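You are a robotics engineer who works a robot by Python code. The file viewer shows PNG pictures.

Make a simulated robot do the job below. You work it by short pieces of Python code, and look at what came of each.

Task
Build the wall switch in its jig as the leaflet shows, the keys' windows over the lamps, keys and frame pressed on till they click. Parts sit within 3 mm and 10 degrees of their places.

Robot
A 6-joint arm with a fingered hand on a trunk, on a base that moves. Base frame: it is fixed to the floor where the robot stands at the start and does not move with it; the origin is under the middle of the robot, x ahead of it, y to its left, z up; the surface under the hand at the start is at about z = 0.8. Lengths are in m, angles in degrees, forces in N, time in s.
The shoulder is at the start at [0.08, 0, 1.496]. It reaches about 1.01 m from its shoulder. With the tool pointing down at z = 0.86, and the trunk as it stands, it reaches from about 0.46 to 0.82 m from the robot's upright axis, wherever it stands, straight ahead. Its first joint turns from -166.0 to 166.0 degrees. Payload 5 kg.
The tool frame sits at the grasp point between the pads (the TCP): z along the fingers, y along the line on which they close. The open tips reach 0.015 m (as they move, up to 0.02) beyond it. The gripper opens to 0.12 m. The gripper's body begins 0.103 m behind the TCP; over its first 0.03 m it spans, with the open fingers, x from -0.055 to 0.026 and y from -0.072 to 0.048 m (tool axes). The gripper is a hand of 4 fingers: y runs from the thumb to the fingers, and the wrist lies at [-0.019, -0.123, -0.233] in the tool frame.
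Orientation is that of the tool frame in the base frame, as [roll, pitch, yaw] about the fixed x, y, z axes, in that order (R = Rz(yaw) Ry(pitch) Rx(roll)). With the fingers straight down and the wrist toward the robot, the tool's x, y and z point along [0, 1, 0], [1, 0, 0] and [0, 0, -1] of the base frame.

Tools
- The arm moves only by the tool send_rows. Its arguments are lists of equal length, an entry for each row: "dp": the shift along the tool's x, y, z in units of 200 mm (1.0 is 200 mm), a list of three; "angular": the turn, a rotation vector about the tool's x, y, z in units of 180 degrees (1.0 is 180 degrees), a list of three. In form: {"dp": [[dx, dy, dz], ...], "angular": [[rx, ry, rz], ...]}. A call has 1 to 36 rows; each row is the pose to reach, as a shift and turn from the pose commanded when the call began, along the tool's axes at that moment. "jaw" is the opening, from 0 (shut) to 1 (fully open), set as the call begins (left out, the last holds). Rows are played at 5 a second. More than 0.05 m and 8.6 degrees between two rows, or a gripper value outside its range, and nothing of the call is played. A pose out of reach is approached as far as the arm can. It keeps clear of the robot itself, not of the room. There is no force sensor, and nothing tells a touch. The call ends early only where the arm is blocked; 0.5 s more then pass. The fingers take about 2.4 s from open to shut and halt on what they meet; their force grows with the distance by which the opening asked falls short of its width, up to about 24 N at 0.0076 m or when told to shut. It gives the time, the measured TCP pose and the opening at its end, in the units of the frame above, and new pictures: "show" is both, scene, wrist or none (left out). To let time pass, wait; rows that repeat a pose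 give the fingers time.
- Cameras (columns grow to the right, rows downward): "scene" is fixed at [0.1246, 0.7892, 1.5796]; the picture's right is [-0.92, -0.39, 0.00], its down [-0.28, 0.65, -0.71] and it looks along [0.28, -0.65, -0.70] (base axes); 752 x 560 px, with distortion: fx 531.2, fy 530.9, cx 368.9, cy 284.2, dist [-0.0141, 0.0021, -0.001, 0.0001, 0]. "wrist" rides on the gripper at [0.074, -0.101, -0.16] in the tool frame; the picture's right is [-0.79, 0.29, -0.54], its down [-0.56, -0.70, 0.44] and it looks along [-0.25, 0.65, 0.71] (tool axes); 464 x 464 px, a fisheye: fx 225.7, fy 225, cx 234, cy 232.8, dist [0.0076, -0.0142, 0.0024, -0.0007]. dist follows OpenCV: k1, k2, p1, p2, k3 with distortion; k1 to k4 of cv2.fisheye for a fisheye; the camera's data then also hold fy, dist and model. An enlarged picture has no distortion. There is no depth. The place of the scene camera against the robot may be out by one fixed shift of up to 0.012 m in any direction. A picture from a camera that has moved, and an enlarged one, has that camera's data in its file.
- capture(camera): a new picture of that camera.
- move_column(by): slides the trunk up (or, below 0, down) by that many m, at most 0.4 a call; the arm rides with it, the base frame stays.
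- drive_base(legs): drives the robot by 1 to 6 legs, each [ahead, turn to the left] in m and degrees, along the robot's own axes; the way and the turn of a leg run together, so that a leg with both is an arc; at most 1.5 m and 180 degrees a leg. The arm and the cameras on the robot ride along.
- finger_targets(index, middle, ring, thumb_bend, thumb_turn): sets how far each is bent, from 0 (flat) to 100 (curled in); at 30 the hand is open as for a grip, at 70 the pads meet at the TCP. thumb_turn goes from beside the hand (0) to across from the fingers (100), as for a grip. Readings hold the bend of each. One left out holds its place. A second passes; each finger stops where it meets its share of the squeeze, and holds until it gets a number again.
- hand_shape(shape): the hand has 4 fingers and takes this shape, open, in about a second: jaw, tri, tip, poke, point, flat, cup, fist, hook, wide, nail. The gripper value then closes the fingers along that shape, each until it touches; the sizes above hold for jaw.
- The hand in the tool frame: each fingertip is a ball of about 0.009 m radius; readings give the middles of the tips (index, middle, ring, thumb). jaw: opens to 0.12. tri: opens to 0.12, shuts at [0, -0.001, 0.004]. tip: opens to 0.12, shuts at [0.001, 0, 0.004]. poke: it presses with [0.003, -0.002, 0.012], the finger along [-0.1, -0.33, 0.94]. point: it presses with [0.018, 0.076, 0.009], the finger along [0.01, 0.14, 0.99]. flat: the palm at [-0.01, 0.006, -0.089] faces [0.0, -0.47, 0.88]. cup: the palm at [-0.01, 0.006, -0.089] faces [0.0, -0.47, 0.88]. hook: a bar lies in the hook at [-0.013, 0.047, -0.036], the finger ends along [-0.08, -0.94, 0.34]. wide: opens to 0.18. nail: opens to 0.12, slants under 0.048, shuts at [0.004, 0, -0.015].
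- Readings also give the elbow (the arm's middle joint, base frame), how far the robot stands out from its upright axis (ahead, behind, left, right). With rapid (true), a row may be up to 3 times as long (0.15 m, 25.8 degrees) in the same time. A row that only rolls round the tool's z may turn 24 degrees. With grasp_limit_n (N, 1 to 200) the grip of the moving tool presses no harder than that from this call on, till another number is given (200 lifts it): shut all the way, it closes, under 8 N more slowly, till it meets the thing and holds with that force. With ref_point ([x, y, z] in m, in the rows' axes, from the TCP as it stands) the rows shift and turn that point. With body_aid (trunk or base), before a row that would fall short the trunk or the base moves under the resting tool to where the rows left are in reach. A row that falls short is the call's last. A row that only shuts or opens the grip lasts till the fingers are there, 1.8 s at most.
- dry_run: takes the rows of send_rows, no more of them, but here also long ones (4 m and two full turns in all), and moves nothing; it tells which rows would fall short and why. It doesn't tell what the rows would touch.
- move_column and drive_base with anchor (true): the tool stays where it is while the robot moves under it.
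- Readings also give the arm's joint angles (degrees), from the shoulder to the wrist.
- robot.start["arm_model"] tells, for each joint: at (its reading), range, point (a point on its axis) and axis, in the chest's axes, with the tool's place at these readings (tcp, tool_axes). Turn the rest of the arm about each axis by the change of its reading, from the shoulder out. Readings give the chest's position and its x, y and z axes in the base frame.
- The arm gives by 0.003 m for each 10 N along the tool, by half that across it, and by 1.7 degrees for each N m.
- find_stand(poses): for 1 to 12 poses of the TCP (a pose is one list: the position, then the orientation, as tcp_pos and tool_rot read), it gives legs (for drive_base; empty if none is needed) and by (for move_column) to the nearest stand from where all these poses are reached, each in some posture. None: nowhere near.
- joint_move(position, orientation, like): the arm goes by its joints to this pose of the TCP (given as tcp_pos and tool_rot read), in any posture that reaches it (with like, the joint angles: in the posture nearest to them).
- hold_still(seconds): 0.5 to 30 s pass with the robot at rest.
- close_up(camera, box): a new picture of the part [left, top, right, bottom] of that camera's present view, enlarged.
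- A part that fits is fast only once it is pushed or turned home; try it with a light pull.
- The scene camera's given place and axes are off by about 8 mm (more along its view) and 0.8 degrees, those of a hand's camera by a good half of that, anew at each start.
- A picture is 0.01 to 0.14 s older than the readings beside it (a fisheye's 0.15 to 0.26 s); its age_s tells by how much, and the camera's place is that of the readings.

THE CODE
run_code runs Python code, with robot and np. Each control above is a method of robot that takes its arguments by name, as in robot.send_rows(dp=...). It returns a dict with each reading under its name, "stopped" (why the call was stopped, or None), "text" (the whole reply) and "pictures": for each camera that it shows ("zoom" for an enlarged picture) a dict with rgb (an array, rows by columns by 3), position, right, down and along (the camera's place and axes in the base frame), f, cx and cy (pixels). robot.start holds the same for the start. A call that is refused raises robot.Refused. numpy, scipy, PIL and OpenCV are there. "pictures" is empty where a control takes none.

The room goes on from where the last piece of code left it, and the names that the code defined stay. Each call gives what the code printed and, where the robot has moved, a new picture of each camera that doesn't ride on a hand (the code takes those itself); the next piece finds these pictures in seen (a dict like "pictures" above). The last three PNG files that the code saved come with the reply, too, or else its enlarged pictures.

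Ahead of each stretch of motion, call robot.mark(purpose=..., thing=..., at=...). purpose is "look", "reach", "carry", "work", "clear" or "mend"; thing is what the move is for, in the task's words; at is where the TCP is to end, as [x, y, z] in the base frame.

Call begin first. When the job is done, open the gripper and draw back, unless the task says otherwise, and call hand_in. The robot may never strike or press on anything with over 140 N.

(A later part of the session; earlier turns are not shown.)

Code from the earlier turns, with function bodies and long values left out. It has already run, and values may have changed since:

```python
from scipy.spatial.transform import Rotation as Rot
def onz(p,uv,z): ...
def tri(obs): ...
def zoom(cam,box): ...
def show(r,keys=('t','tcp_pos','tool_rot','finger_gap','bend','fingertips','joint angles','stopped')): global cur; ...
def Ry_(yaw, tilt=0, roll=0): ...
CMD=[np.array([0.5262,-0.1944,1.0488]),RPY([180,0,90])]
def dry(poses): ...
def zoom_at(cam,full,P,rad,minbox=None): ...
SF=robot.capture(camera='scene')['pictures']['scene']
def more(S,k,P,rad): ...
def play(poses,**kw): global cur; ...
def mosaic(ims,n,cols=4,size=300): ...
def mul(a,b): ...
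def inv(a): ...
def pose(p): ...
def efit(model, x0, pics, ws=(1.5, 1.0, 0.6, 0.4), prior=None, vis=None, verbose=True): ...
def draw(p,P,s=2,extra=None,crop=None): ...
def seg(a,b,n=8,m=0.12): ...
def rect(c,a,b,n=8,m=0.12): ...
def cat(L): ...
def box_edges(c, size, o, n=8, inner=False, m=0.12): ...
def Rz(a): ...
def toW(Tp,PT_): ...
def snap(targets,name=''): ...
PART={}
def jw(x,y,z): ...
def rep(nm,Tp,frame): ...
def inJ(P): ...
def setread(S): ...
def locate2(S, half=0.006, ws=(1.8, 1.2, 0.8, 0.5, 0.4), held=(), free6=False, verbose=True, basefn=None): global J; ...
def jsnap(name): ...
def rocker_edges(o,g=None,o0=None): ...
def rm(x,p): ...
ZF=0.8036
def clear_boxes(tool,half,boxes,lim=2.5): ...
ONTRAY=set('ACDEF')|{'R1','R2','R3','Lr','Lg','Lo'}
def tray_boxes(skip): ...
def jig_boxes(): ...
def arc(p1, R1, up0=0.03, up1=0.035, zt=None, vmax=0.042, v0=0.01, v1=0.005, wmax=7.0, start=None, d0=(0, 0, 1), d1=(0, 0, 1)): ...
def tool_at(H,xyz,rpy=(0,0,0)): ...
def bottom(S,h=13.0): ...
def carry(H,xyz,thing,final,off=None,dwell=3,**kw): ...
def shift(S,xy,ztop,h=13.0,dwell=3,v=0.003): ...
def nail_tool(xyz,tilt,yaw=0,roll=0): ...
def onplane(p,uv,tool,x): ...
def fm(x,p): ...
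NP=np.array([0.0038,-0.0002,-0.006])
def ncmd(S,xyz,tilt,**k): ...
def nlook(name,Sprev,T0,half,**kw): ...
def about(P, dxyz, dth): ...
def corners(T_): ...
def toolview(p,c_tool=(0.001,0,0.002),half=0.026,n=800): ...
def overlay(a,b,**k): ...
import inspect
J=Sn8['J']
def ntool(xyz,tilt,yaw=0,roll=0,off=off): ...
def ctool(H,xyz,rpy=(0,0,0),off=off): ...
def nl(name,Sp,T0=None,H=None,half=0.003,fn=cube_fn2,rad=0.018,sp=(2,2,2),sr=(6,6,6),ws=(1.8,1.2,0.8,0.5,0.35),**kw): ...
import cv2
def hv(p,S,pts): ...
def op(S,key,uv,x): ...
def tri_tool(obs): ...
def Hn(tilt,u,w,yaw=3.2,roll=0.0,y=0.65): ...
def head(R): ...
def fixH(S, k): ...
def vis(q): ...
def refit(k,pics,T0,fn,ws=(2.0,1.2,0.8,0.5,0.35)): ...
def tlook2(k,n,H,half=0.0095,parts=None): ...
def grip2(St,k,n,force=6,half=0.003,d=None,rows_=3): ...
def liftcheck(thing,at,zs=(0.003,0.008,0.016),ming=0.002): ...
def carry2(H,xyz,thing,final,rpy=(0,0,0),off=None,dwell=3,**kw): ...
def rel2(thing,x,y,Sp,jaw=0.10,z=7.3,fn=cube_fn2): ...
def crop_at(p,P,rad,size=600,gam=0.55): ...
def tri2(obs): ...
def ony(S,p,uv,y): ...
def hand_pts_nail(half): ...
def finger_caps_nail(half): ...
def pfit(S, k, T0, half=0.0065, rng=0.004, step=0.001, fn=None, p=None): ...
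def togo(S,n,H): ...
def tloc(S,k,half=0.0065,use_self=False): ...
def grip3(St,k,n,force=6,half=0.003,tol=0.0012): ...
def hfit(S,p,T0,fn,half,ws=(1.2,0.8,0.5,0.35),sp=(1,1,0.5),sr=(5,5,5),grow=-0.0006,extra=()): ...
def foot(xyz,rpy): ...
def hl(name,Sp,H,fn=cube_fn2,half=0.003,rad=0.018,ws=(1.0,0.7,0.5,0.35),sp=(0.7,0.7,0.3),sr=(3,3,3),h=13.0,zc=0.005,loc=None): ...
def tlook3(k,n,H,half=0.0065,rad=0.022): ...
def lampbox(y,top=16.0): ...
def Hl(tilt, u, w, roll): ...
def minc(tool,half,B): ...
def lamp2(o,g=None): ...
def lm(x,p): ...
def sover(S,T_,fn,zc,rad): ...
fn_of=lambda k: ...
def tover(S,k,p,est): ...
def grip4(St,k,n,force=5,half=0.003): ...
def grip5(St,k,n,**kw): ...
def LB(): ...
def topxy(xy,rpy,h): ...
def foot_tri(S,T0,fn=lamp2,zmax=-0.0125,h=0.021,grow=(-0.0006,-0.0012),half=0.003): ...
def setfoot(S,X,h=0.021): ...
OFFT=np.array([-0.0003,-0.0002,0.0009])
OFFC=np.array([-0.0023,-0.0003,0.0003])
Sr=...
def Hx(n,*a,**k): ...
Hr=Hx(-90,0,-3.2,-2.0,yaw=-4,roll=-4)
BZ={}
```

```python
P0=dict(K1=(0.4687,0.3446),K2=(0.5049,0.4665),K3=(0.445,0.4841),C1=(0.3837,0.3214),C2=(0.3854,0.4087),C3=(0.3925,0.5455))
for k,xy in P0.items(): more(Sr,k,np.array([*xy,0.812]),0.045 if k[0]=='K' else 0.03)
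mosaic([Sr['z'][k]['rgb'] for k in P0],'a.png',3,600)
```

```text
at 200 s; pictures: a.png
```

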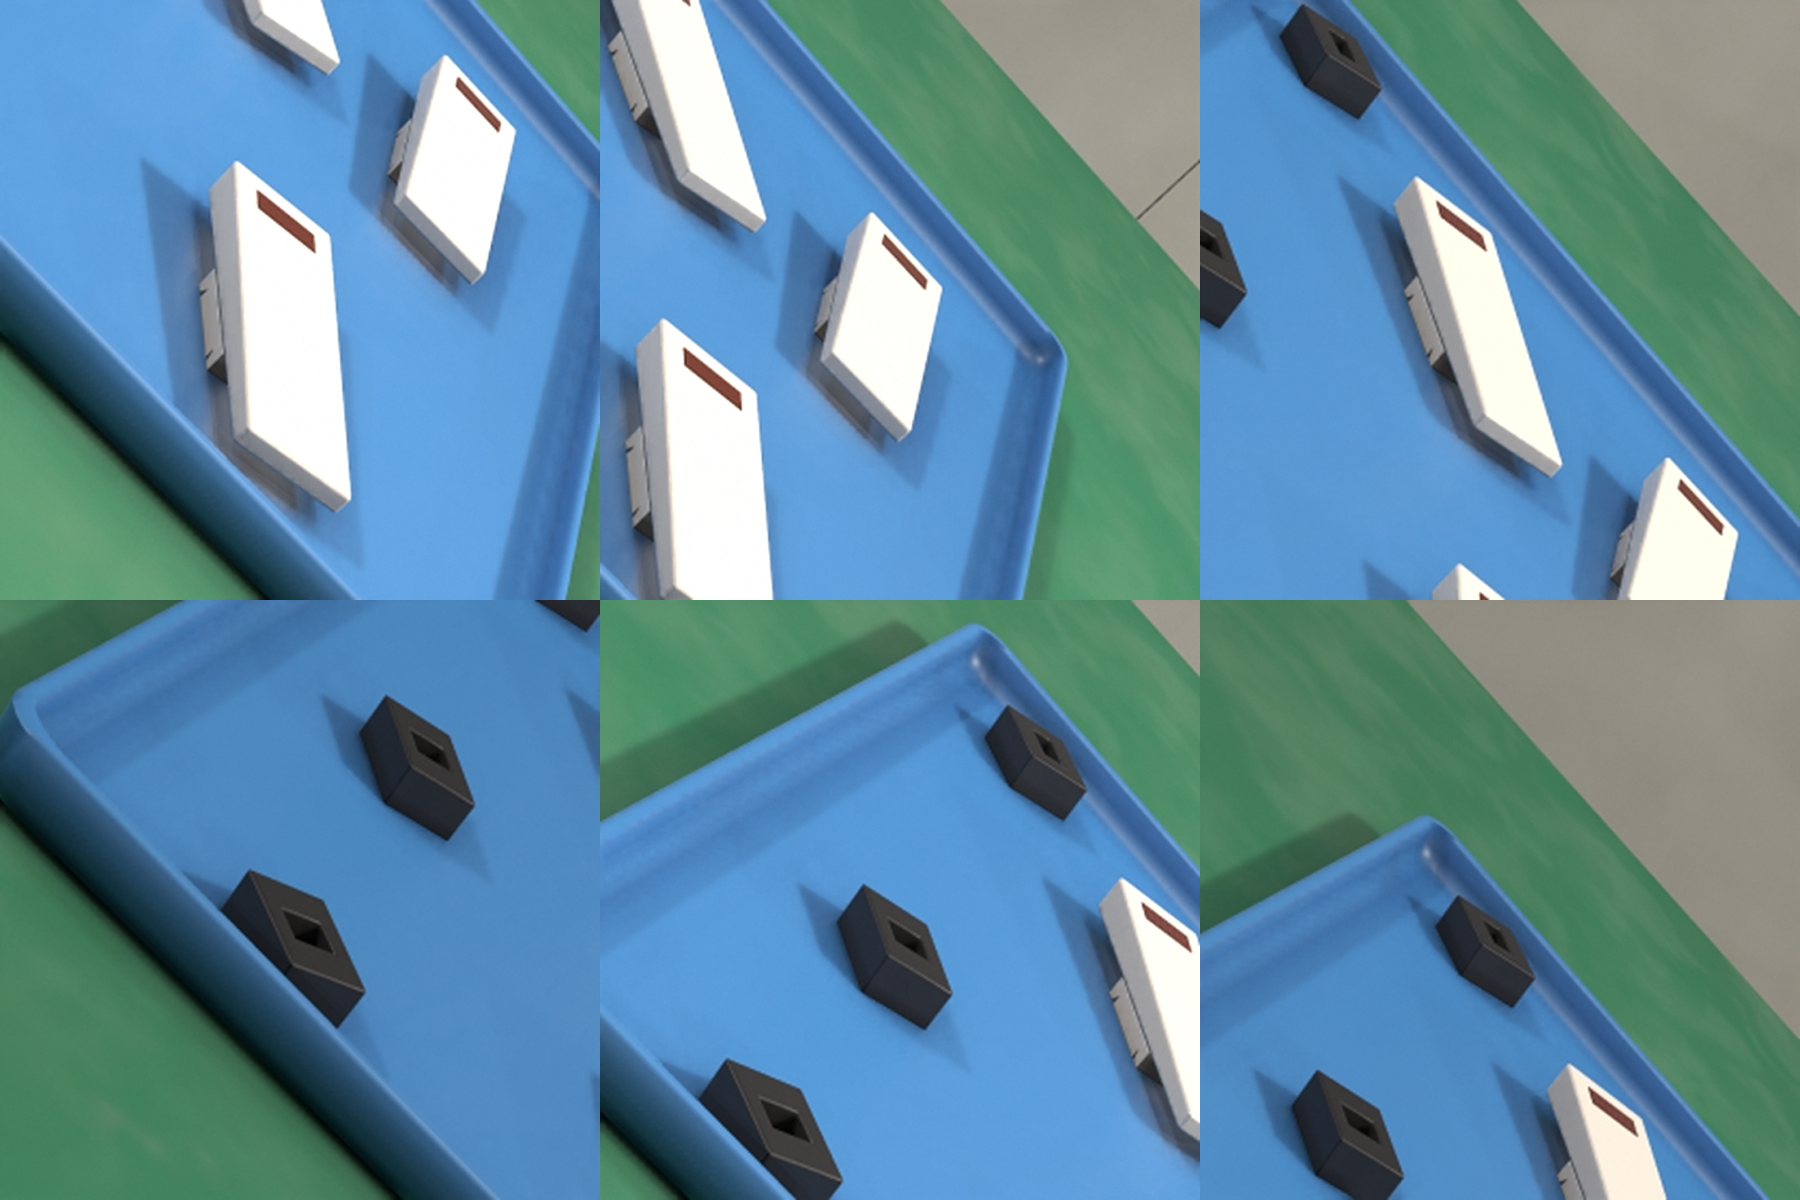

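```python
ks=752/750; kw=464/600
def T2(k,s,w): 
    r=tri([(BZ[k],np.array(s)*ks),(Sr['z'][k],np.array(w)*kw)]); return r
for nm,s,w in(('win-x top',(388,441),(237,162)),('win+x top',(247,418),(330,236)),('far-x top',(505,116),(243,428)),('far+x top',(373,97),(350,500)),('win-x bot',(390,465),(211,190)),('far-x bot',(505,130),(235,440)),('sock win',(432,367),(200,284)),('sock far',(471,256),(208,371))):
    print(nm,T2('K1',s,w))
for nm,s,w in(('c2 a',(1193-750,320),(864-600,885-600)),('c2 b',(1052-750,338),(922-600,923-600)),('c2 c',(1043-750,191),(951-600,993-600)),('c2 d',(1184-750,174),(888-600,955-600)),('c2 abot',(1200-750,357),(838-600,920-600))):
    print(nm,T2('C2',s,w))
for uv in((1130,659),(1375,794),(1124,1012),(873,862),(1127,689),(1329,803),(1126,977),(919,853)):
    print(onz(BZ['FR'],np.array([[uv[0]-750,uv[1]-559]])*ks,0.809).round(4),end=' ')
for uv in((1381,820),(1131,1039),(882,889)): print('bot',onz(BZ['FR'],np.array([[uv[0]-750,uv[1]-559]])*ks,0.800).round(4),end=' ')
```

```text
win-x top (array([0.4504, 0.3721, 0.8146]), [0.0003, 0.0003])
win+x top (array([0.4726, 0.3773, 0.8148]), [0.0, 0.0])
far-x top (array([0.4658, 0.3067, 0.8105]), [0.0003, 0.0003])
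far+x top (array([0.4881, 0.3121, 0.811 ]), [0.0001, 0.0001])
win-x bot (array([0.4506, 0.3723, 0.808 ]), [0.0001, 0.0001])
far-x bot (array([0.4662, 0.3073, 0.8077]), [0.0001, 0.0001])
sock win (array([0.4556, 0.351 , 0.8036]), [0.0, 0.0])
sock far (array([0.461 , 0.3291, 0.803 ]), [0.0003, 0.0003])
c2 a (array([0.3771, 0.4097, 0.8113]), [0.0001, 0.0001])
c2 b (array([0.389 , 0.4173, 0.8111]), [0.0004, 0.0004])
c2 c (array([0.3985, 0.4025, 0.8113]), [0.0001, 0.0001])
c2 d (array([0.3861, 0.3947, 0.8111]), [0.0001, 0.0001])
c2 abot (array([0.3769, 0.4096, 0.804 ]), [0.0001, 0.0001])
[[0.7154 0.2106 0.809 ]] [[0.6299 0.2262 0.809 ]] [[0.6454 0.3114 0.809 ]] [[0.7316 0.2957 0.809 ]] [[0.7096 0.2201 0.809 ]] [[0.6388 0.2335 0.809 ]] [[0.6515 0.302  0.809 ]] [[0.723  0.2887 0.809 ]] bot [[0.6295 0.2268 0.8   ]] bot [[0.645  0.3123 0.8   ]] bot [[0.731  0.2965 0.8   ]]
at 200 s; pictures: none, as the robot has not moved
```

```python
CA=dict(a=0.0144,b=0.0176,h=0.0075,oa=0.008,ob=0.0062)
def carrier_edges(o,g=None):
    g=g or CA; return cat([box_edges(np.zeros(3),np.array([g['a'],g['b'],g['h']]),o,8),rect([0,0,0],g['oa'],g['ob'],6)])
KG=dict(L=0.0673,W=0.023,t0=0.0028,t1=0.0068,sk=0.0043,wx=0.0275,wa=0.005,wb=0.014)
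def key_edges(o,g=None):
    # frame: middle of the plate's underside, x toward the window
    g=g or KG; L,W=g['L']/2,g['W']/2; zt=lambda x:g['t0']+(g['t1']-g['t0'])*(x+L)/(2*L); E=[]
    for s in(1,-1):
        z=(lambda x:0*x) if s*o[1]>W else zt
        E.append(seg([-L,s*W,z(-L)],[L,s*W,z(L)],24,0.04))
        zz=0 if s*o[0]>L else zt(s*L); E.append(seg([s*L,-W,zz],[s*L,W,zz],12,0.08))
    for s in(1,-1):
        x=g['wx']+s*g['wa']/2; E.append(seg([x,-g['wb']/2,zt(x)],[x,g['wb']/2,zt(x)],8)); xa,xb=g['wx']-g['wa']/2,g['wx']+g['wa']/2
        E.append(seg([xa,s*g['wb']/2,zt(xa)],[xb,s*g['wb']/2,zt(xb)],4))
    for sx in(1,-1):
        for sy in(1,-1):
            if (sx*o[0]>L)!=(sy*o[1]>W) and sx==1: E.append(seg([sx*L,sy*W,0],[sx*L,sy*W,zt(sx*L)],4,0.2))
    return cat(E)
def corners_pose(k,uvs,z):
    Q=onz(BZ[k],np.array(uvs)*ks,z); return Q
# first guesses
def guess(k,uvs,zs):
    Q=np.array([onz(BZ[k],np.array([uv])*ks,z)[0] for uv,z in zip(uvs,zs)]); c=Q.mean(0); d=(Q[0]+Q[1]-Q[2]-Q[3]); return c,np.degrees(np.arctan2(d[1],d[0]))
zk=(0.8147,0.8147,0.8107,0.8107)
GS=dict(K1=guess('K1',[(388,441),(247,418),(505,116),(373,97)],zk),K2=guess('K2',[(307,474),(182,411),(572,133),(454,80)],zk),K3=guess('K3',[(450,461),(285,474),(480,66),(329,76)],zk),
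 C1=guess('C1',[(293,221),(333,347),(419,188),(460,311)],[0.8112]*4),C2=guess('C2',[(293,191),(302,338),(434,174),(443,320)],[0.8112]*4),C3=guess('C3',[(282,362),(473,307),(262,213),(450,161)],[0.8112]*4))
print(GS)
BK=list(GS); gk=list(KG.keys()); gk.remove('sk'); gc=list(CA.keys())
def unpack(x):
    P_={k:(np.array([x[3*i],x[3*i+1],x[18] if k[0]=='K' else x[19]]),Rz(np.degrees(x[3*i+2]))) for i,k in enumerate(BK)}
    return P_,{**KG,**dict(zip(gk,x[20:20+len(gk)]))},dict(zip(gc,x[20+len(gk):20+len(gk)+len(gc)]))
own={}; pics=[]
for k in BK:
    for p in(BZ[k],Sr['z'][k]):
        if k=='C1' and p is not BZ[k]: continue
        own[id(p)]=k; pics.append(p)
def bm_(x,p):
    P_,g1,g2=unpack(x); k=own[id(p)]; T_=P_[k]; T0=(np.r_[GS[k][0][:2],T_[0][2]],Rz(GS[k][1])); o=T0[1].inv().apply(pose(p)[0]-T0[0])
    L=toW(T_,key_edges(o,g1) if k[0]=='K' else carrier_edges(o,g2))
    if 'stop' in p:
        o=pose(p)[0]; R=Rot.from_rotvec(x[-3:]); L=(o+R.apply(L[0]-o),L[1])
    return L
x0=np.r_[np.concatenate([[*GS[k][0][:2],np.radians(GS[k][1])] for k in BK]),0.8079,0.8112,[KG[k] for k in gk],[CA[k] for k in gc],0,0,0]
x=efit(bm_,x0,pics,ws=(1.5,1.0,0.7,0.5,0.35),prior=lambda x:np.r_[x[-3:]/0.002,(x[19]-x[20+len(gk)+2]-ZF)/0.0003])
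P_,KG,CA=unpack(x); PART.update(P_); print({k:round(v*1000,2) for k,v in KG.items()},{k:round(v*1000,2) for k,v in CA.items()},np.degrees(x[-3:]))
for k in BK: print(k,PART[k][0],PART[k][1].as_euler('xyz',degrees=True)[2].round(1))
mosaic([draw(p,bm_(x,p)[0],2,crop=40) for p in pics],'a.png',4,450)
```

```text
{'K1': (array([0.4692, 0.342 , 0.8127]), np.float64(103.61659051806181)), 'K2': (array([0.5045, 0.465 , 0.8127]), np.float64(87.84927604723023)), 'K3': (array([0.4445, 0.4815, 0.8127]), np.float64(118.27668103136165)), 'C1': (array([0.3845, 0.3193, 0.8112]), np.float64(41.79480273058327)), 'C2': (array([0.3878, 0.406 , 0.8112]), np.float64(31.41048627925774)), 'C3': (array([0.3944, 0.544 , 0.8112]), np.float64(129.82132973912016))}
  fit n [91, 86, 94, 97, 93, 95, 64, 65, 66, 64, 67] med mm 0.046 inl 0.92
{'L': np.float64(67.71), 'W': np.float64(22.92), 't0': np.float64(3.49), 't1': np.float64(7.08), 'sk': 4.3, 'wx': np.float64(26.92), 'wa': np.float64(4.94), 'wb': np.float64(13.88)} {'a': np.float64(14.7), 'b': np.float64(17.58), 'h': np.float64(7.77), 'oa': np.float64(8.03), 'ob': np.float64(6.12)} [-0.032   0.0287  0.0059]
K1 [0.4693 0.3425 0.8081] 103.4
K2 [0.5046 0.4654 0.8081] 87.3
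K3 [0.4444 0.4822 0.8081] 117.8
C1 [0.3845 0.3196 0.8116] 41.6
C2 [0.3878 0.4062 0.8116] 31.7
C3 [0.3944 0.5443 0.8116] 130.2
at 200 s; pictures: none, as the robot has not moved
```

```python
import os; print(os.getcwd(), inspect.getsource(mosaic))
mosaic([draw(p,bm_(x,p)[0],2,crop=40) for p in pics[:2]+pics[6:9]+pics[9:10]],'c.png',3,450)
def pz(P,hd,tilt=0,roll=0): return (np.array(P,float),Ry_(hd,tilt,roll))
tests={'jig91':[pz(jw(0,24,55),87,0,-4),pz(jw(-4,24,18),87,0,-4),pz(jw(-4,-24,18),87,0,-4)],
'jig181':[pz(jw(0,24,60),177,0,-4),pz(jw(0,-24,60),177,0,-4),pz(jw(0,-24,18),177,0,-4)],
'R1':[pz([0.493,-0.189,0.85],142,3,-8),pz([0.493,-0.189,0.803],142,3,-8)],
'R2':[pz([0.474,-0.331,0.85],124,0,-4),pz([0.474,-0.331,0.803],124,0,-4)],
'R3x':[pz([0.399,-0.255,0.85],102,0,-4),pz([0.399,-0.255,0.803],102,0,-4)],
'K3':[pz([0.444,0.482,0.86],208),pz([0.444,0.482,0.815],208)],
'K2':[pz([0.505,0.465,0.86],177),pz([0.505,0.465,0.815],177)],
'K1':[pz([0.469,0.342,0.86],193),pz([0.469,0.342,0.815],193)],
'C3':[pz([0.394,0.544,0.85],126,0,-4),pz([0.394,0.544,0.803],126,0,-4)],
'C1':[pz([0.384,0.32,0.85],128,0,-4),pz([0.384,0.32,0.803],128,0,-4)],
'FR80':[pz([0.68,0.261,0.86],80),pz([0.68,0.261,0.812],80)],
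'FR170':[pz([0.68,0.261,0.86],170),pz([0.68,0.261,0.812],170)]}
import re
for dx,dz in((0,0),(0.04,0),(0.06,0),(0.08,0),(0.04,0.1),(0.06,0.1),(0,0.2),(0.03,0.15)):
    out=[]
    for k,P in tests.items():
        t=dry([(p+[dx,0,dz],R) for p,R in P]).split('\n')[0]
        if not t.startswith('every'): out.append(k+':'+re.search(r'\(row \d+: ([^;(]*)',t).group(1)[:28])
    print(dx,dz,out)
```

```text
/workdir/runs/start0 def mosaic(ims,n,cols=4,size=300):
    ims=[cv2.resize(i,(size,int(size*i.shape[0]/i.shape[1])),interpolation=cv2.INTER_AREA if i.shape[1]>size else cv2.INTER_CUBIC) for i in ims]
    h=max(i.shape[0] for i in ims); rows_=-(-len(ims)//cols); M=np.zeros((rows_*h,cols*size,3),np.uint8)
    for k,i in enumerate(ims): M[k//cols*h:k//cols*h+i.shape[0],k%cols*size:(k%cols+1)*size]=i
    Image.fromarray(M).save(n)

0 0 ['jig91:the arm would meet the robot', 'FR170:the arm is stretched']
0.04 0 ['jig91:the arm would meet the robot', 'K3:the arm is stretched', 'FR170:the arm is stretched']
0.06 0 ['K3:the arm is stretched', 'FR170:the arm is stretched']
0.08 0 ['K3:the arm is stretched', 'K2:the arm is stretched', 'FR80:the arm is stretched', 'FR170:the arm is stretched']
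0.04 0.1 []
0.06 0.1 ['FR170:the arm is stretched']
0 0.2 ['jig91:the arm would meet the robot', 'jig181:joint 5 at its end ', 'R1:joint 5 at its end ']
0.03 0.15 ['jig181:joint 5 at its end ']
at 200 s; pictures: scene, c.png
```

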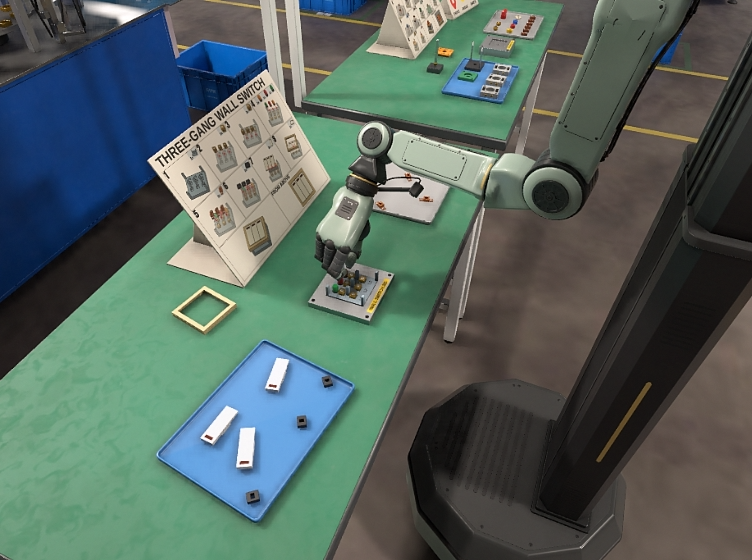

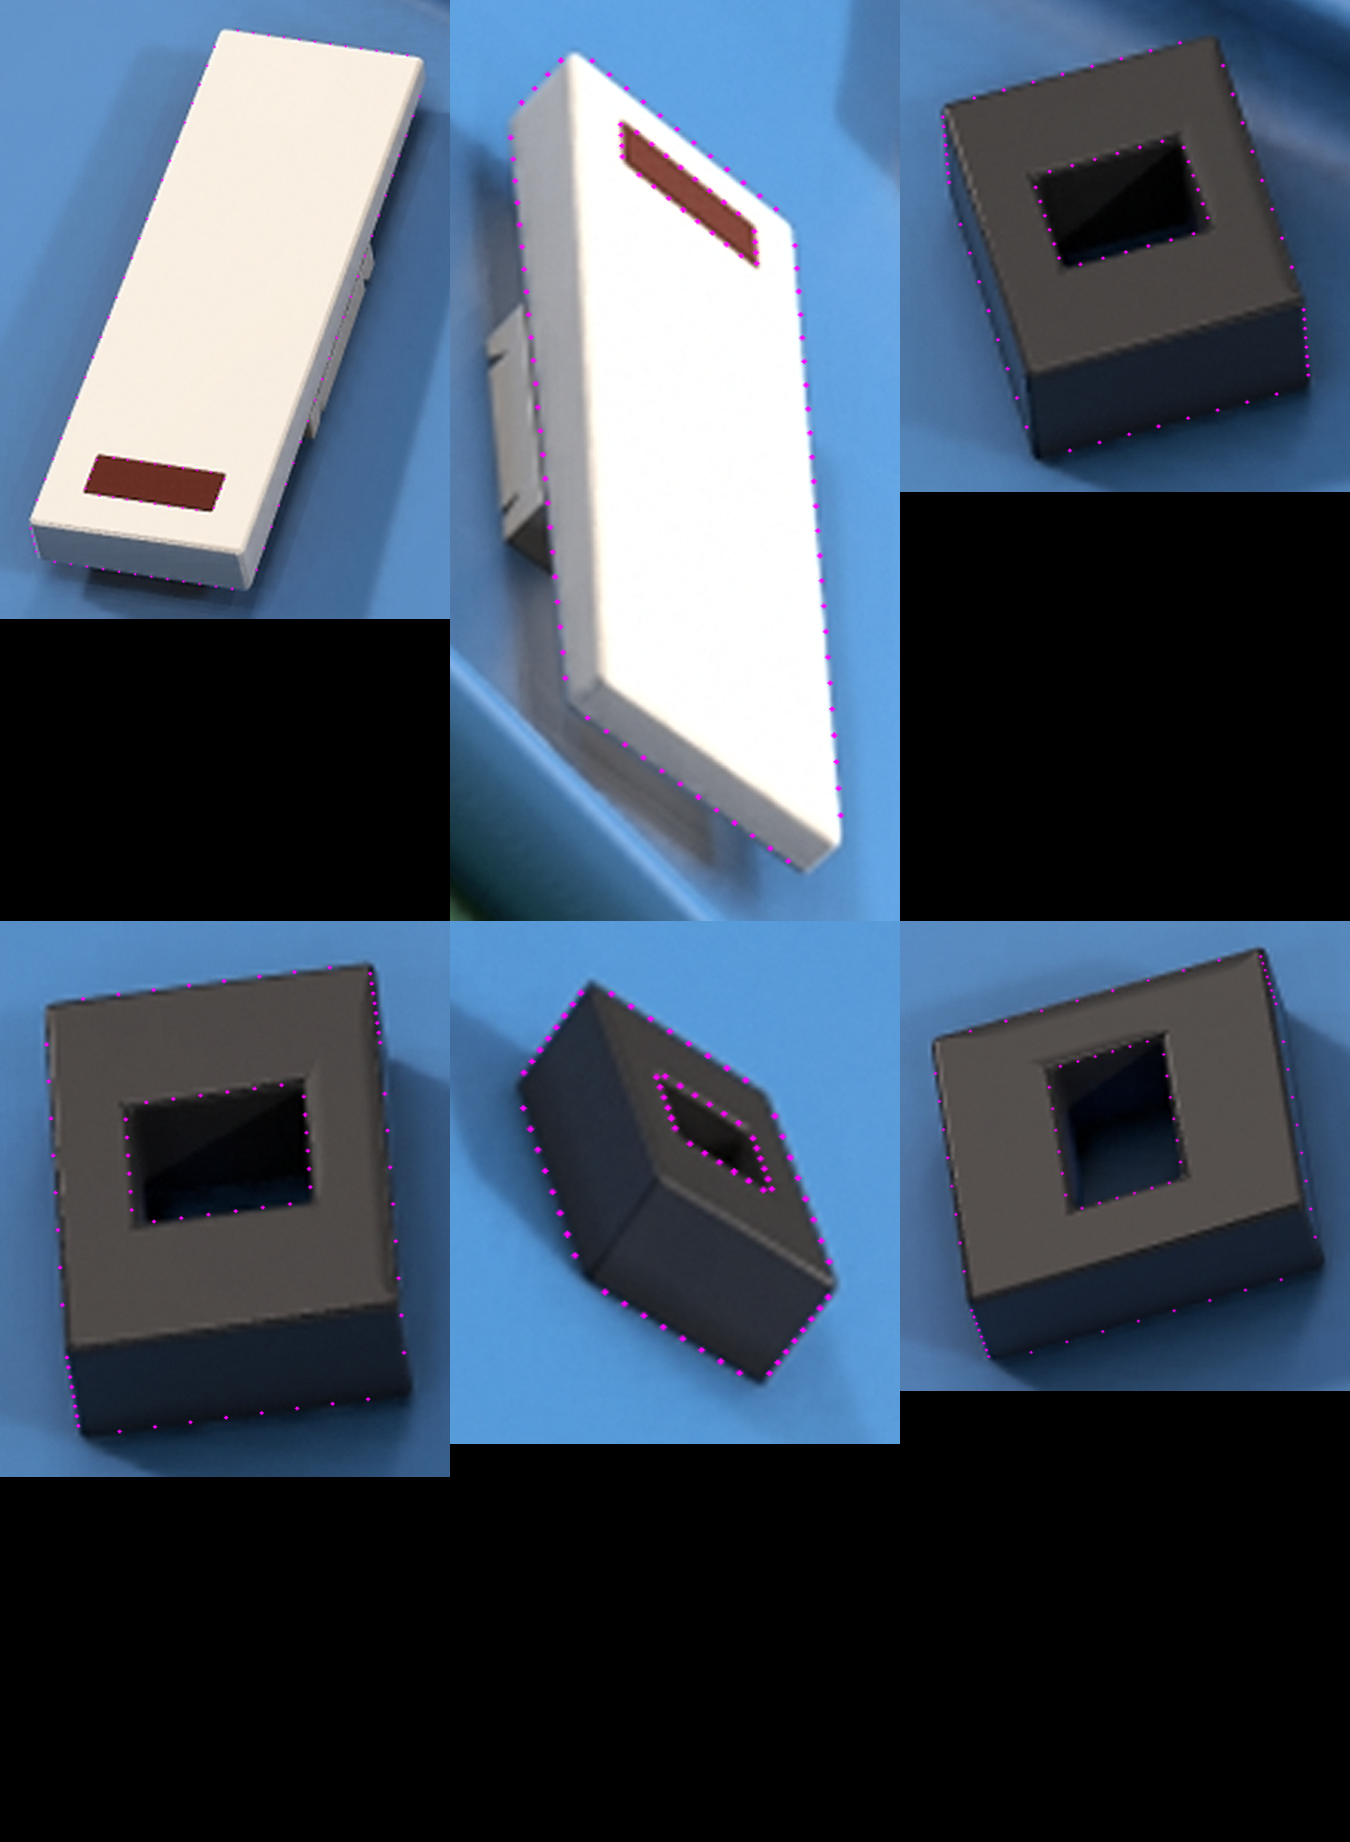

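```python
tests['jig181']=[pz(jw(0,24,70),177,0,-4),pz(jw(0,-24,70),177,0,-4),pz(jw(0,-24,18),177,0,-4)]
tests['jig91']=[pz(jw(0,24,75),85,0,-6),pz(jw(-6,-24,75),85,0,-6),pz(jw(-6,24,15),85,0,-6),pz(jw(-6,-24,15),85,0,-6)]
tests['press']=[pz(jw(-38,-36,30),120,0,0),pz(jw(-38,36,30),120,0,0)]
tests['R2x']=[pz([0.474,-0.331,0.85],34,0,-4),pz([0.474,-0.331,0.803],34,0,-4)]
for dx,dz in((0.045,0.07),(0.045,0.09),(0.05,0.08),(0.055,0.07),(0.055,0.09),(0.065,0.09),(0.05,0.11)):
    out=[]
    for k,P in tests.items():
        t=dry([(p+[dx,0,dz],R) for p,R in P]).split('\n')[0]
        if not t.startswith('every'): out.append(k+':'+t[17:34]+re.search(r'\(row \d+: ([^;(]*)',t).group(1)[:28])
    print(dx,dz,out)
```

```text
0.045 0.07 ['jig91: row 4 (row 4: ththe arm would meet the robot', 'FR170: row 2 (row 2: ththe arm is stretched']
0.045 0.09 ['jig91: row 4 (row 4: ththe arm would meet the robot']
0.05 0.08 ['jig91: row 4 (row 4: ththe arm would meet the robot', 'FR170: row 2 (row 2: ththe arm is stretched']
0.055 0.07 ['FR170: row 2 (row 2: ththe arm is stretched']
0.055 0.09 ['FR170: row 2 (row 2: ththe arm is stretched']
0.065 0.09 ['FR170: row 2 (row 2: ththe arm is stretched']
0.05 0.11 []
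at 200 s; pictures: scene
```

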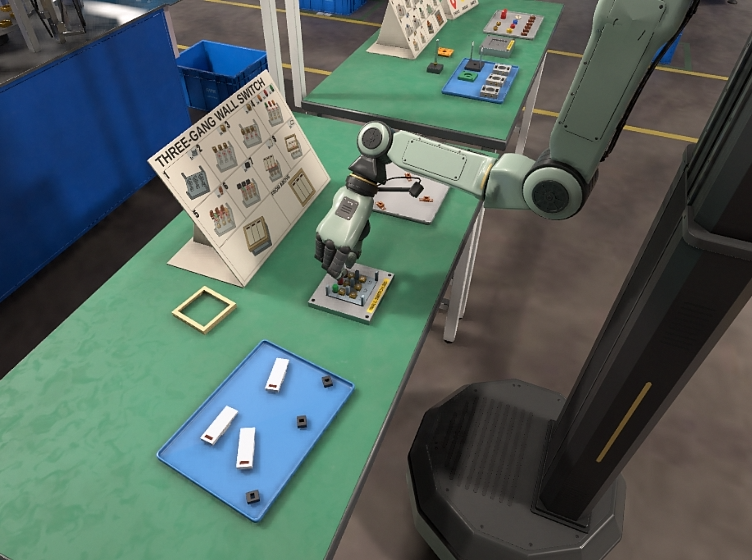

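```python
Hr=Hx(-90,0,-3.2,-2.0,yaw=-4,roll=-4)
tool=mul(PART['R3'],inv(Hr)); pg=tool[0]-OFFT
p=pg+[0.06,0,0.11+0.035]
P=arc(p,tool[1],up0=0.025,up1=0.0,zt=p[2],v0=0.008,v1=0.012); d=dry(P); print(len(P),d.split('\n')[0])
out=[k for k,Q in tests.items() if not dry([(q+[0.06,0,0.11],R) for q,R in Q]).startswith('every')]; print(out)
if d.startswith('every') and set(out)<={'FR170'}:
    robot.mark(purpose='reach',thing='first copper rocker',at=pg.round(4).tolist())
    r=play(P); r0=r
    r1=robot.drive_base(legs=[[-0.06,0]]); show(r1,('t','tcp_pos','tool_rot','robot x, y, heading','chest position','stopped'))
    print(r0['robot x, y, heading'],r0['chest position'])
    if not r1['stopped']:
        r2=robot.move_column(by=-0.11); show(r2,('t','tcp_pos','tool_rot','robot x, y, heading','chest position','chest axes','joint angles','stopped')); print(r2['text'][:600])
```

```text
16 every row is in reach
[]
t 204.0 tcp [ 0.4611 -0.2557  0.9492] rot [175.8, -0.4, 102.0] err mm [ 0.3 -0.3  1.5] deg [ 0.43 -0.11  0.05] gap 0.01 tips [[0.0049, 0.0138, -0.0141], [0.003, -0.0145, -0.0152]] stopped None
{'t': 205.4, 'tcp_pos': [0.3983, -0.2552, 0.9488], 'tool_rot': [175.9, 0.0, 102.2], 'robot x, y, heading': [-0.0601, 0.0016, 0.3], 'chest position': [-0.0633, 0.0011, 1.4955], 'stopped': None}
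[0.003, -0.0016, 0.1] [0.0006, 0.0001, 1.4952]
{'t': 207.3, 'tcp_pos': [0.4003, -0.2542, 0.8394], 'tool_rot': [176.0, 0.0, 102.2], 'robot x, y, heading': [-0.0598, 0.0016, 0.3], 'chest position': [-0.0609, 0.0002, 1.3853], 'chest axes': [[1.0, -0.0003, 0.0001], [0.0003, 1.0, 0.0001], [-0.0001, -0.0001, 1.0]], 'joint angles': [50.6, 3.0, 0.0, 107.3, 35.6, -88.9, -56.4], 'stopped': None}
t: 207.3
tcp_pos: [0.4003, -0.2542, 0.8394]
tool_rot: [176.0, 0.0, 102.2]
finger_gap: 0.01
shape: nail
bend: [73.0, 93.0, 95.0, 48.0, 100.0]
fingertips: [[0.0049, 0.0138, -0.0141], [-0.0112, -0.005, -0.0562], [-0.0328, -0.0088, -0.0663], [0.003, -0.0145, -0.0152]]
joint angles: [50.6, 3.0, 0.0, 107.3, 35.6, -88.9, -56.4]
elbow: [0.0599, -0.0463, 0.9818]
trunk travel left (down, up): [-0.665, 0.175]
robot x, y, heading: [-0.0598, 0.0016, 0.3]
stands out: [0.522, 0.296, 0.338, 0.363]
chest position: [-0.0609, 0.0002, 1.3853]
chest axes: [[1.0, -0.0003, 0.0001], [0.0003, 1.0, 0.0001], [-0.0001, -
at 207 s; pictures: scene
```

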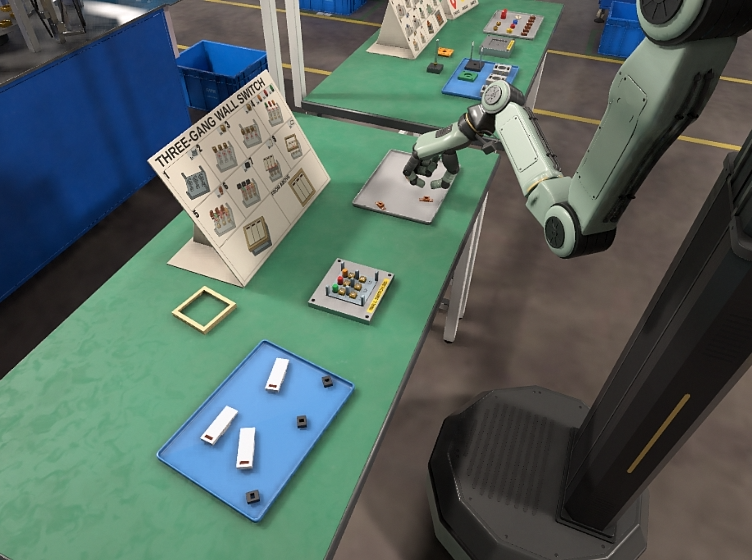

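```python
CMD[0]=CMD[0]+[-0.0612,0.0005,-0.11]; CMD[1]=Rz(0.1)*CMD[1]
St=tlook3('R3',0,Hr,rad=0.028); print(np.degrees((St['est'][1]*CMD[1].inv()).as_rotvec()))
```

```text
read-cmd [0.39 0.69 2.03]
  fit n [107, 103] med mm 0.059 inl 0.93
  est [ 0.4008 -0.2558  0.8381] vs cmd [ 1.15 -0.94  0.45] [-0.04 -0.37  0.11] vs est0 [ 1.26 -1.18 -0.87]
  fit n [111] med mm 0.068 inl 0.89
part moved [-0.01 -0.01  0.  ] 0.1
to go mm [ -0.26   0.23 -34.55] deg [ 0.04  0.37 -0.12] nails in part [ 0.79  2.92 32.53]
[-0.0398 -0.3687  0.1068]
at 207 s; pictures: a.png
```

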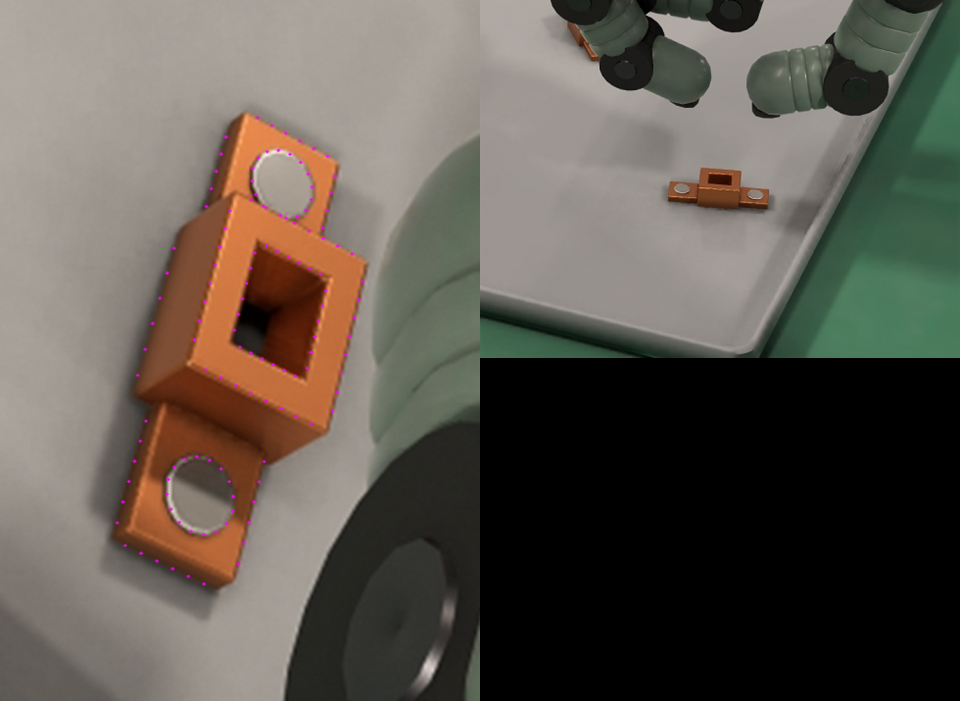

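```python
p=CMD[0]+St['d']+[0,0,0.0002]; R_=Rot.from_rotvec([0,np.radians(0.2),0])*CMD[1]
OFFT=St['est'][0]-CMD[0]
r=play([(p+[0,0,z],R_) for z in(0.024,0.012,0.004,0,0,0)],jaw=0.125)
St=tlook3('R3',0,Hr,half=0.0072,rad=0.028)
def side(S,k,Pc=None,rad=0.022,half=0.0102):
    p=S['scene']['part']; Pc=PART[k][0] if Pc is None else Pc; im,f,g=crop_at(p,Pc,rad,700,0.7); s=700/(2*rad); est=S['est']
    for c,r_ in(((0.0029,-0.0076-half,-0.0163),0.010),((0.0048,0.0062+half,-0.0143),0.0087)):
        uv=f((est[0]+est[1].apply(c))[None])[0]; cv2.circle(im,tuple(np.round(uv).astype(int)),int(r_*s),(255,0,255),1)
    for uv in f(toW(PART[k],fn_of(k)(PART[k][1].inv().apply(pose(p)[0]-PART[k][0])))[0]): cv2.circle(im,tuple(np.round(uv).astype(int)),1,(0,255,255),-1)
    return im
mosaic([pfit.im,side(St,'R3')],'a.png',2,650)
```

```text
t 208.6 tcp [ 0.4    -0.2552  0.8047] rot [176.1, -0.1, 102.2] err mm [ 0.6 -0.5  1.4] deg [ 0.08 -0.08  0.15] gap 0.0127 tips [[0.0042, 0.017, -0.0143], [0.0027, -0.018, -0.0162]] stopped None
read-cmd [ 0.86 -0.54  0.94]
  fit n [42, 0, 103] med mm 0.065 inl 0.91
  est [ 0.4008 -0.2551  0.8032] vs cmd [ 1.46 -0.4  -0.07] [ 0.05 -0.36  0.07] vs est0 [ 0.61  0.34 -0.61]
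  fit n [42] med mm 0.069 inl 0.82
part moved [-0.01 -0.03  0.  ] 0.2
to go mm [-0.32 -0.56  0.32] deg [-0.05  0.16  0.05] nails in part [ 1.09  3.65 -2.32]
at 209 s; pictures: scene, a.png
```

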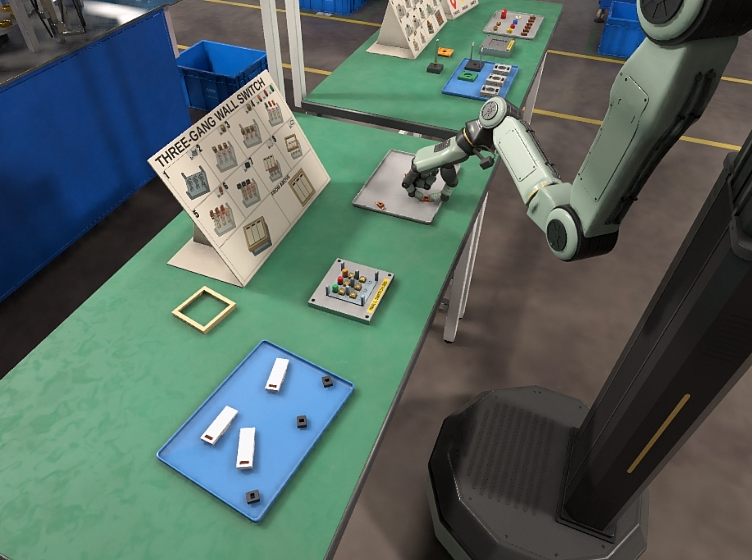

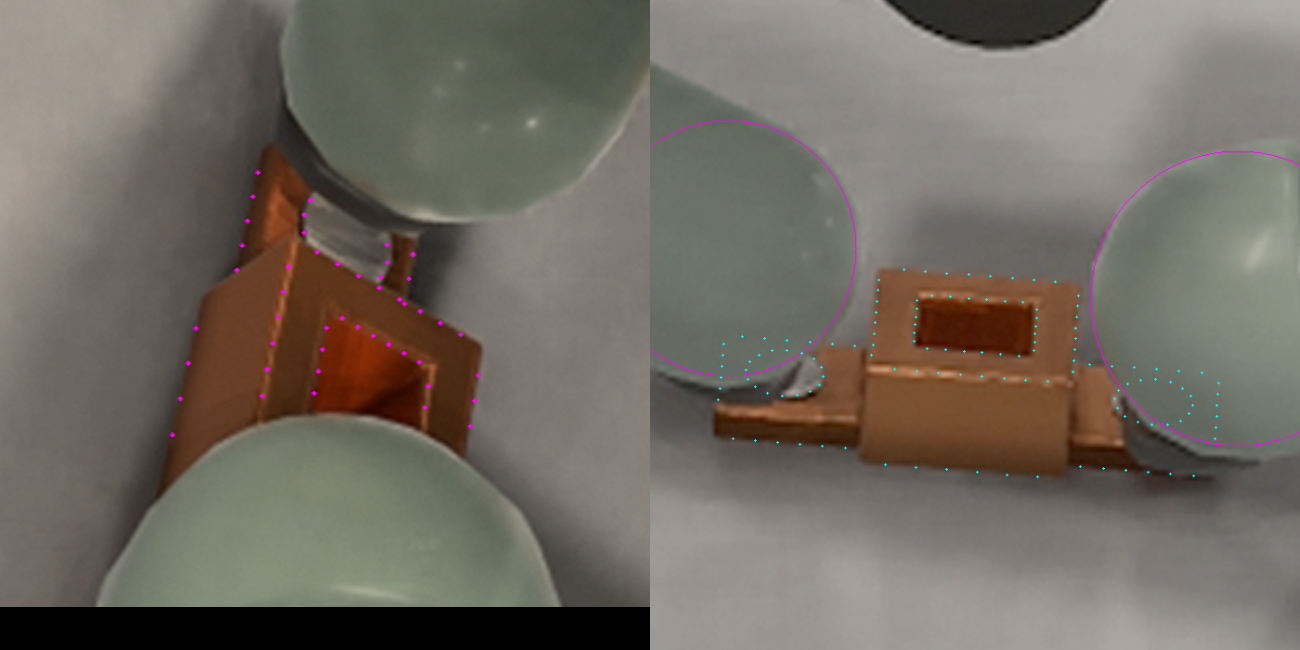

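```python
St['d']=np.zeros(3)
def grip6(St,k,n,force=6,half=0.0038,rad=0.028):
    d=St['d']; big=np.linalg.norm(d)>0.002 or np.degrees(St['dR'].magnitude())>1.5
    if big:
        Rn=Rot.from_rotvec([0,0,St['dR'].as_rotvec()[2]])*CMD[1]
        play([(CMD[0]+d,Rn)]); r=play([(CMD[0],CMD[1])],jaw=0.0,grasp_limit_n=force)
    else: r=play([(CMD[0]+d,CMD[1])]*(3 if np.any(d) else 1),jaw=0.0,grasp_limit_n=force)
    print(r['bend'])
    S=snap({k:(St['P'][0],rad)},'grip '+k); setread(S); S['est']=S['est0']=(St['est'][0]+d,S['read'][1]*St['read'][1].inv()*St['est'][1])
    S['scene']['part']=zoom_at('scene',SF,PART[k][0],rad+0.004)
    T1=pfit(S,k,St['P'],half,rng=0.003); Tp=(T1[0],T1[1]*Rz(n)); rep('in tool',Tp,S['est'])
    print('nails in part',(Tp[1].inv().apply(S['est'][0]+S['est'][1].apply(NP)-Tp[0])*1000).round(2))
    mosaic([pfit.im,toolview(S['z'][k],(0.004,0,-0.008),0.016,600),crop_at(S['scene']['part'],PART[k][0]-[0,0,0.002],rad*0.8,600,0.7)[0]],'a.png',3,520)
    S['H']=mul(inv(S['est']),Tp); S['P']=T1; ONTRAY.discard(k); return S
Sg=grip6(St,'R3',0)
H=Sg['H']; ok=liftcheck('first copper rocker',tool_at(H,(0,24,25))[0]-OFFC)
```

```text
t 209.7 tcp [ 0.3997 -0.2551  0.8049] rot [176.1, -0.1, 102.2] err mm [ 0.3 -0.4  1.6] deg [ 0.08 -0.08  0.15] gap 0.0076 tips [[0.0048, 0.0122, -0.0146], [0.0028, -0.0145, -0.0162]] stopped None
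[74.0, 96.0, 98.0, 48.0, 100.0]
  fit n [15] med mm 0.06 inl 0.89
part moved [ 0.62 -0.77  0.  ] 2.6
in tool [-0.8  -0.42 -8.34] [-179.5   -4.1   83.4]
nails in part [ 0.92  4.52 -2.32]
t 210.7 tcp [ 0.4005 -0.2542  0.8201] rot [176.1, 0.0, 102.1] err mm [1.1 0.5 0.8] deg [-0.02 -0.1   0.05] gap 0.0067 tips [[0.0048, 0.0122, -0.0146], [0.003, -0.0146, -0.0157]] stopped None
at 211 s; pictures: scene, a.png
```

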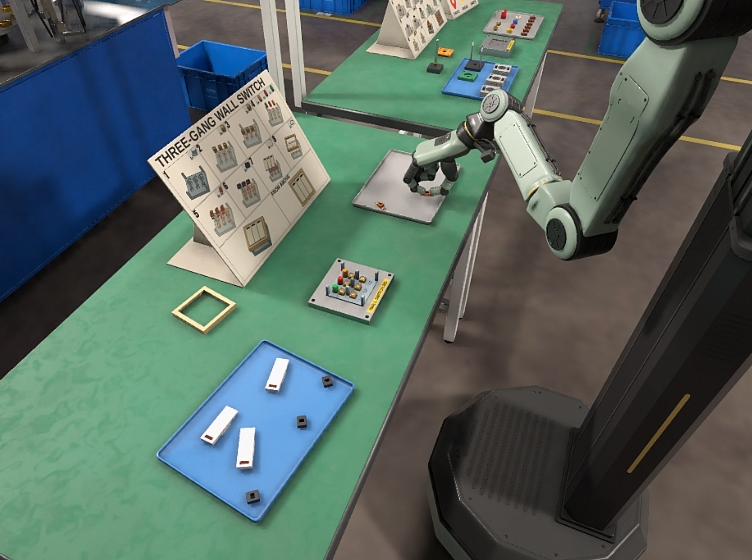

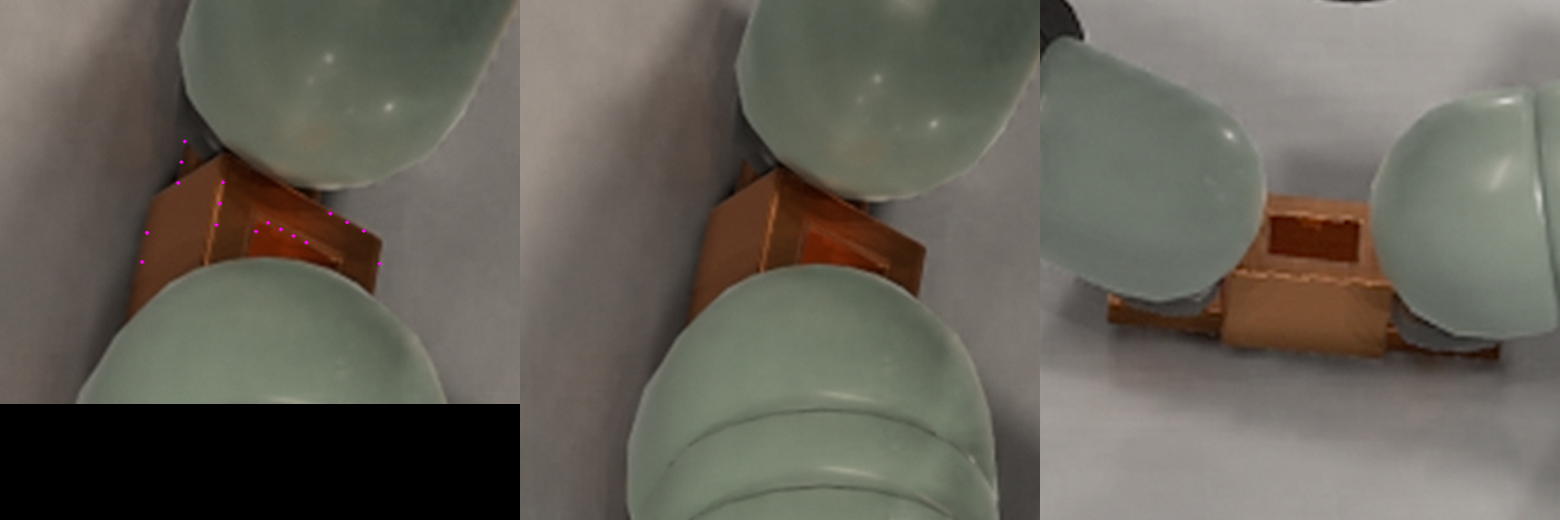

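```python
OFF91=np.array([0.0003,-0.0003,0.0002])
r=carry2(H,(0,-24,36),'first copper rocker',(0,-24,25),off=OFF91,up0=0.012,up1=0.012)
def jl(name,Sp,H,fn,half=0.0038,rad=0.024,zc=0.004,h=7.9,ws=(1.5,1.0,0.7,0.5,0.35),sp=(1,1,0.7),sr=(3,3,4),scene=True,est=None,grow=-0.0003,**kw):
    S=jsnap(name); S['est']=est or (S['read'][0]+(Sp['est'][0]-Sp['read'][0]),S['read'][1]); locate2(S,half=half,**kw); S['ims']=locate2.ims
    print('nails at',inJ(S['est'][0]+S['est'][1].apply(NP)).round(2))
    T0=mul(S['est'],H); more(S,'cube',T0[0]-[0,0,zc],rad); S['scene']['cube']=zoom_at('scene',SF,T0[0]-[0,0,zc],rad+0.002,30)
    S['T']=hfit(S,S['z']['cube'],T0,fn,half,ws=ws,sp=sp,sr=sr,extra=[S['scene']['cube']] if scene else (),grow=grow); rep('part',S['T'],J); S['H']=mul(inv(S['est']),S['T']); rep('in tool',S['T'],S['est']); bottom(S,h)
    q=S['scene']['cube']; im,f,g=crop_at(q,S['T'][0]-[0,0,zc],rad,600,0.7); L=fn(S['T'][1].inv().apply(pose(q)[0]-S['T'][0]))
    for uv in f(toW(S['T'],L)[0]): cv2.circle(im,tuple(np.round(uv).astype(int)),1,(255,0,255),-1)
    mosaic([hfit.ims[0],im,S['z']['cube']['rgb']],'a.png',3,560); return S
Sa=jl('rocker L3',Sr,H,rocker_edges,ws=(2,1.5,1.0,0.7,0.5,0.35))
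mosaic(Sa['ims'][:1]+Sa['ims'][2:3]+Sa['ims'][4:5],'b.png',3,560)
```

```text
19 rows
t 214.6 tcp [0.4368 0.0754 0.8437] rot [175.6, -0.2, 84.5] err mm [-0.9 -0.3  0.8] deg [ 0.15 -0.26 -0.06] gap 0.0066 tips [[0.0048, 0.0122, -0.0146], [0.003, -0.0146, -0.0157]] stopped None
  fit n [124, 44, 250, 57, 157, 147] med mm 0.041 inl 0.95
  vs cmd [-1.8  -0.4   0.46] [ 0.06 -0.1  -0.09] vs read [-0.99 -0.22 -0.11] [-0.15  0.11  0.02]
  base in jig [-0.43 -0.29  0.09] [-0. -0.  0.]
nails at [ -1.11 -19.69  33.75]
  fit n [14, 30] med mm 0.08 inl 0.84
part [ -0.63 -22.92  36.78] [-2.7 -3.5 -1.1]
in tool [ 0.66  0.87 -8.96] [177.6  -0.7  84.4]
bottom [ -0.16 -23.3   28.9 ]
at 215 s; pictures: scene, a.png, b.png
```

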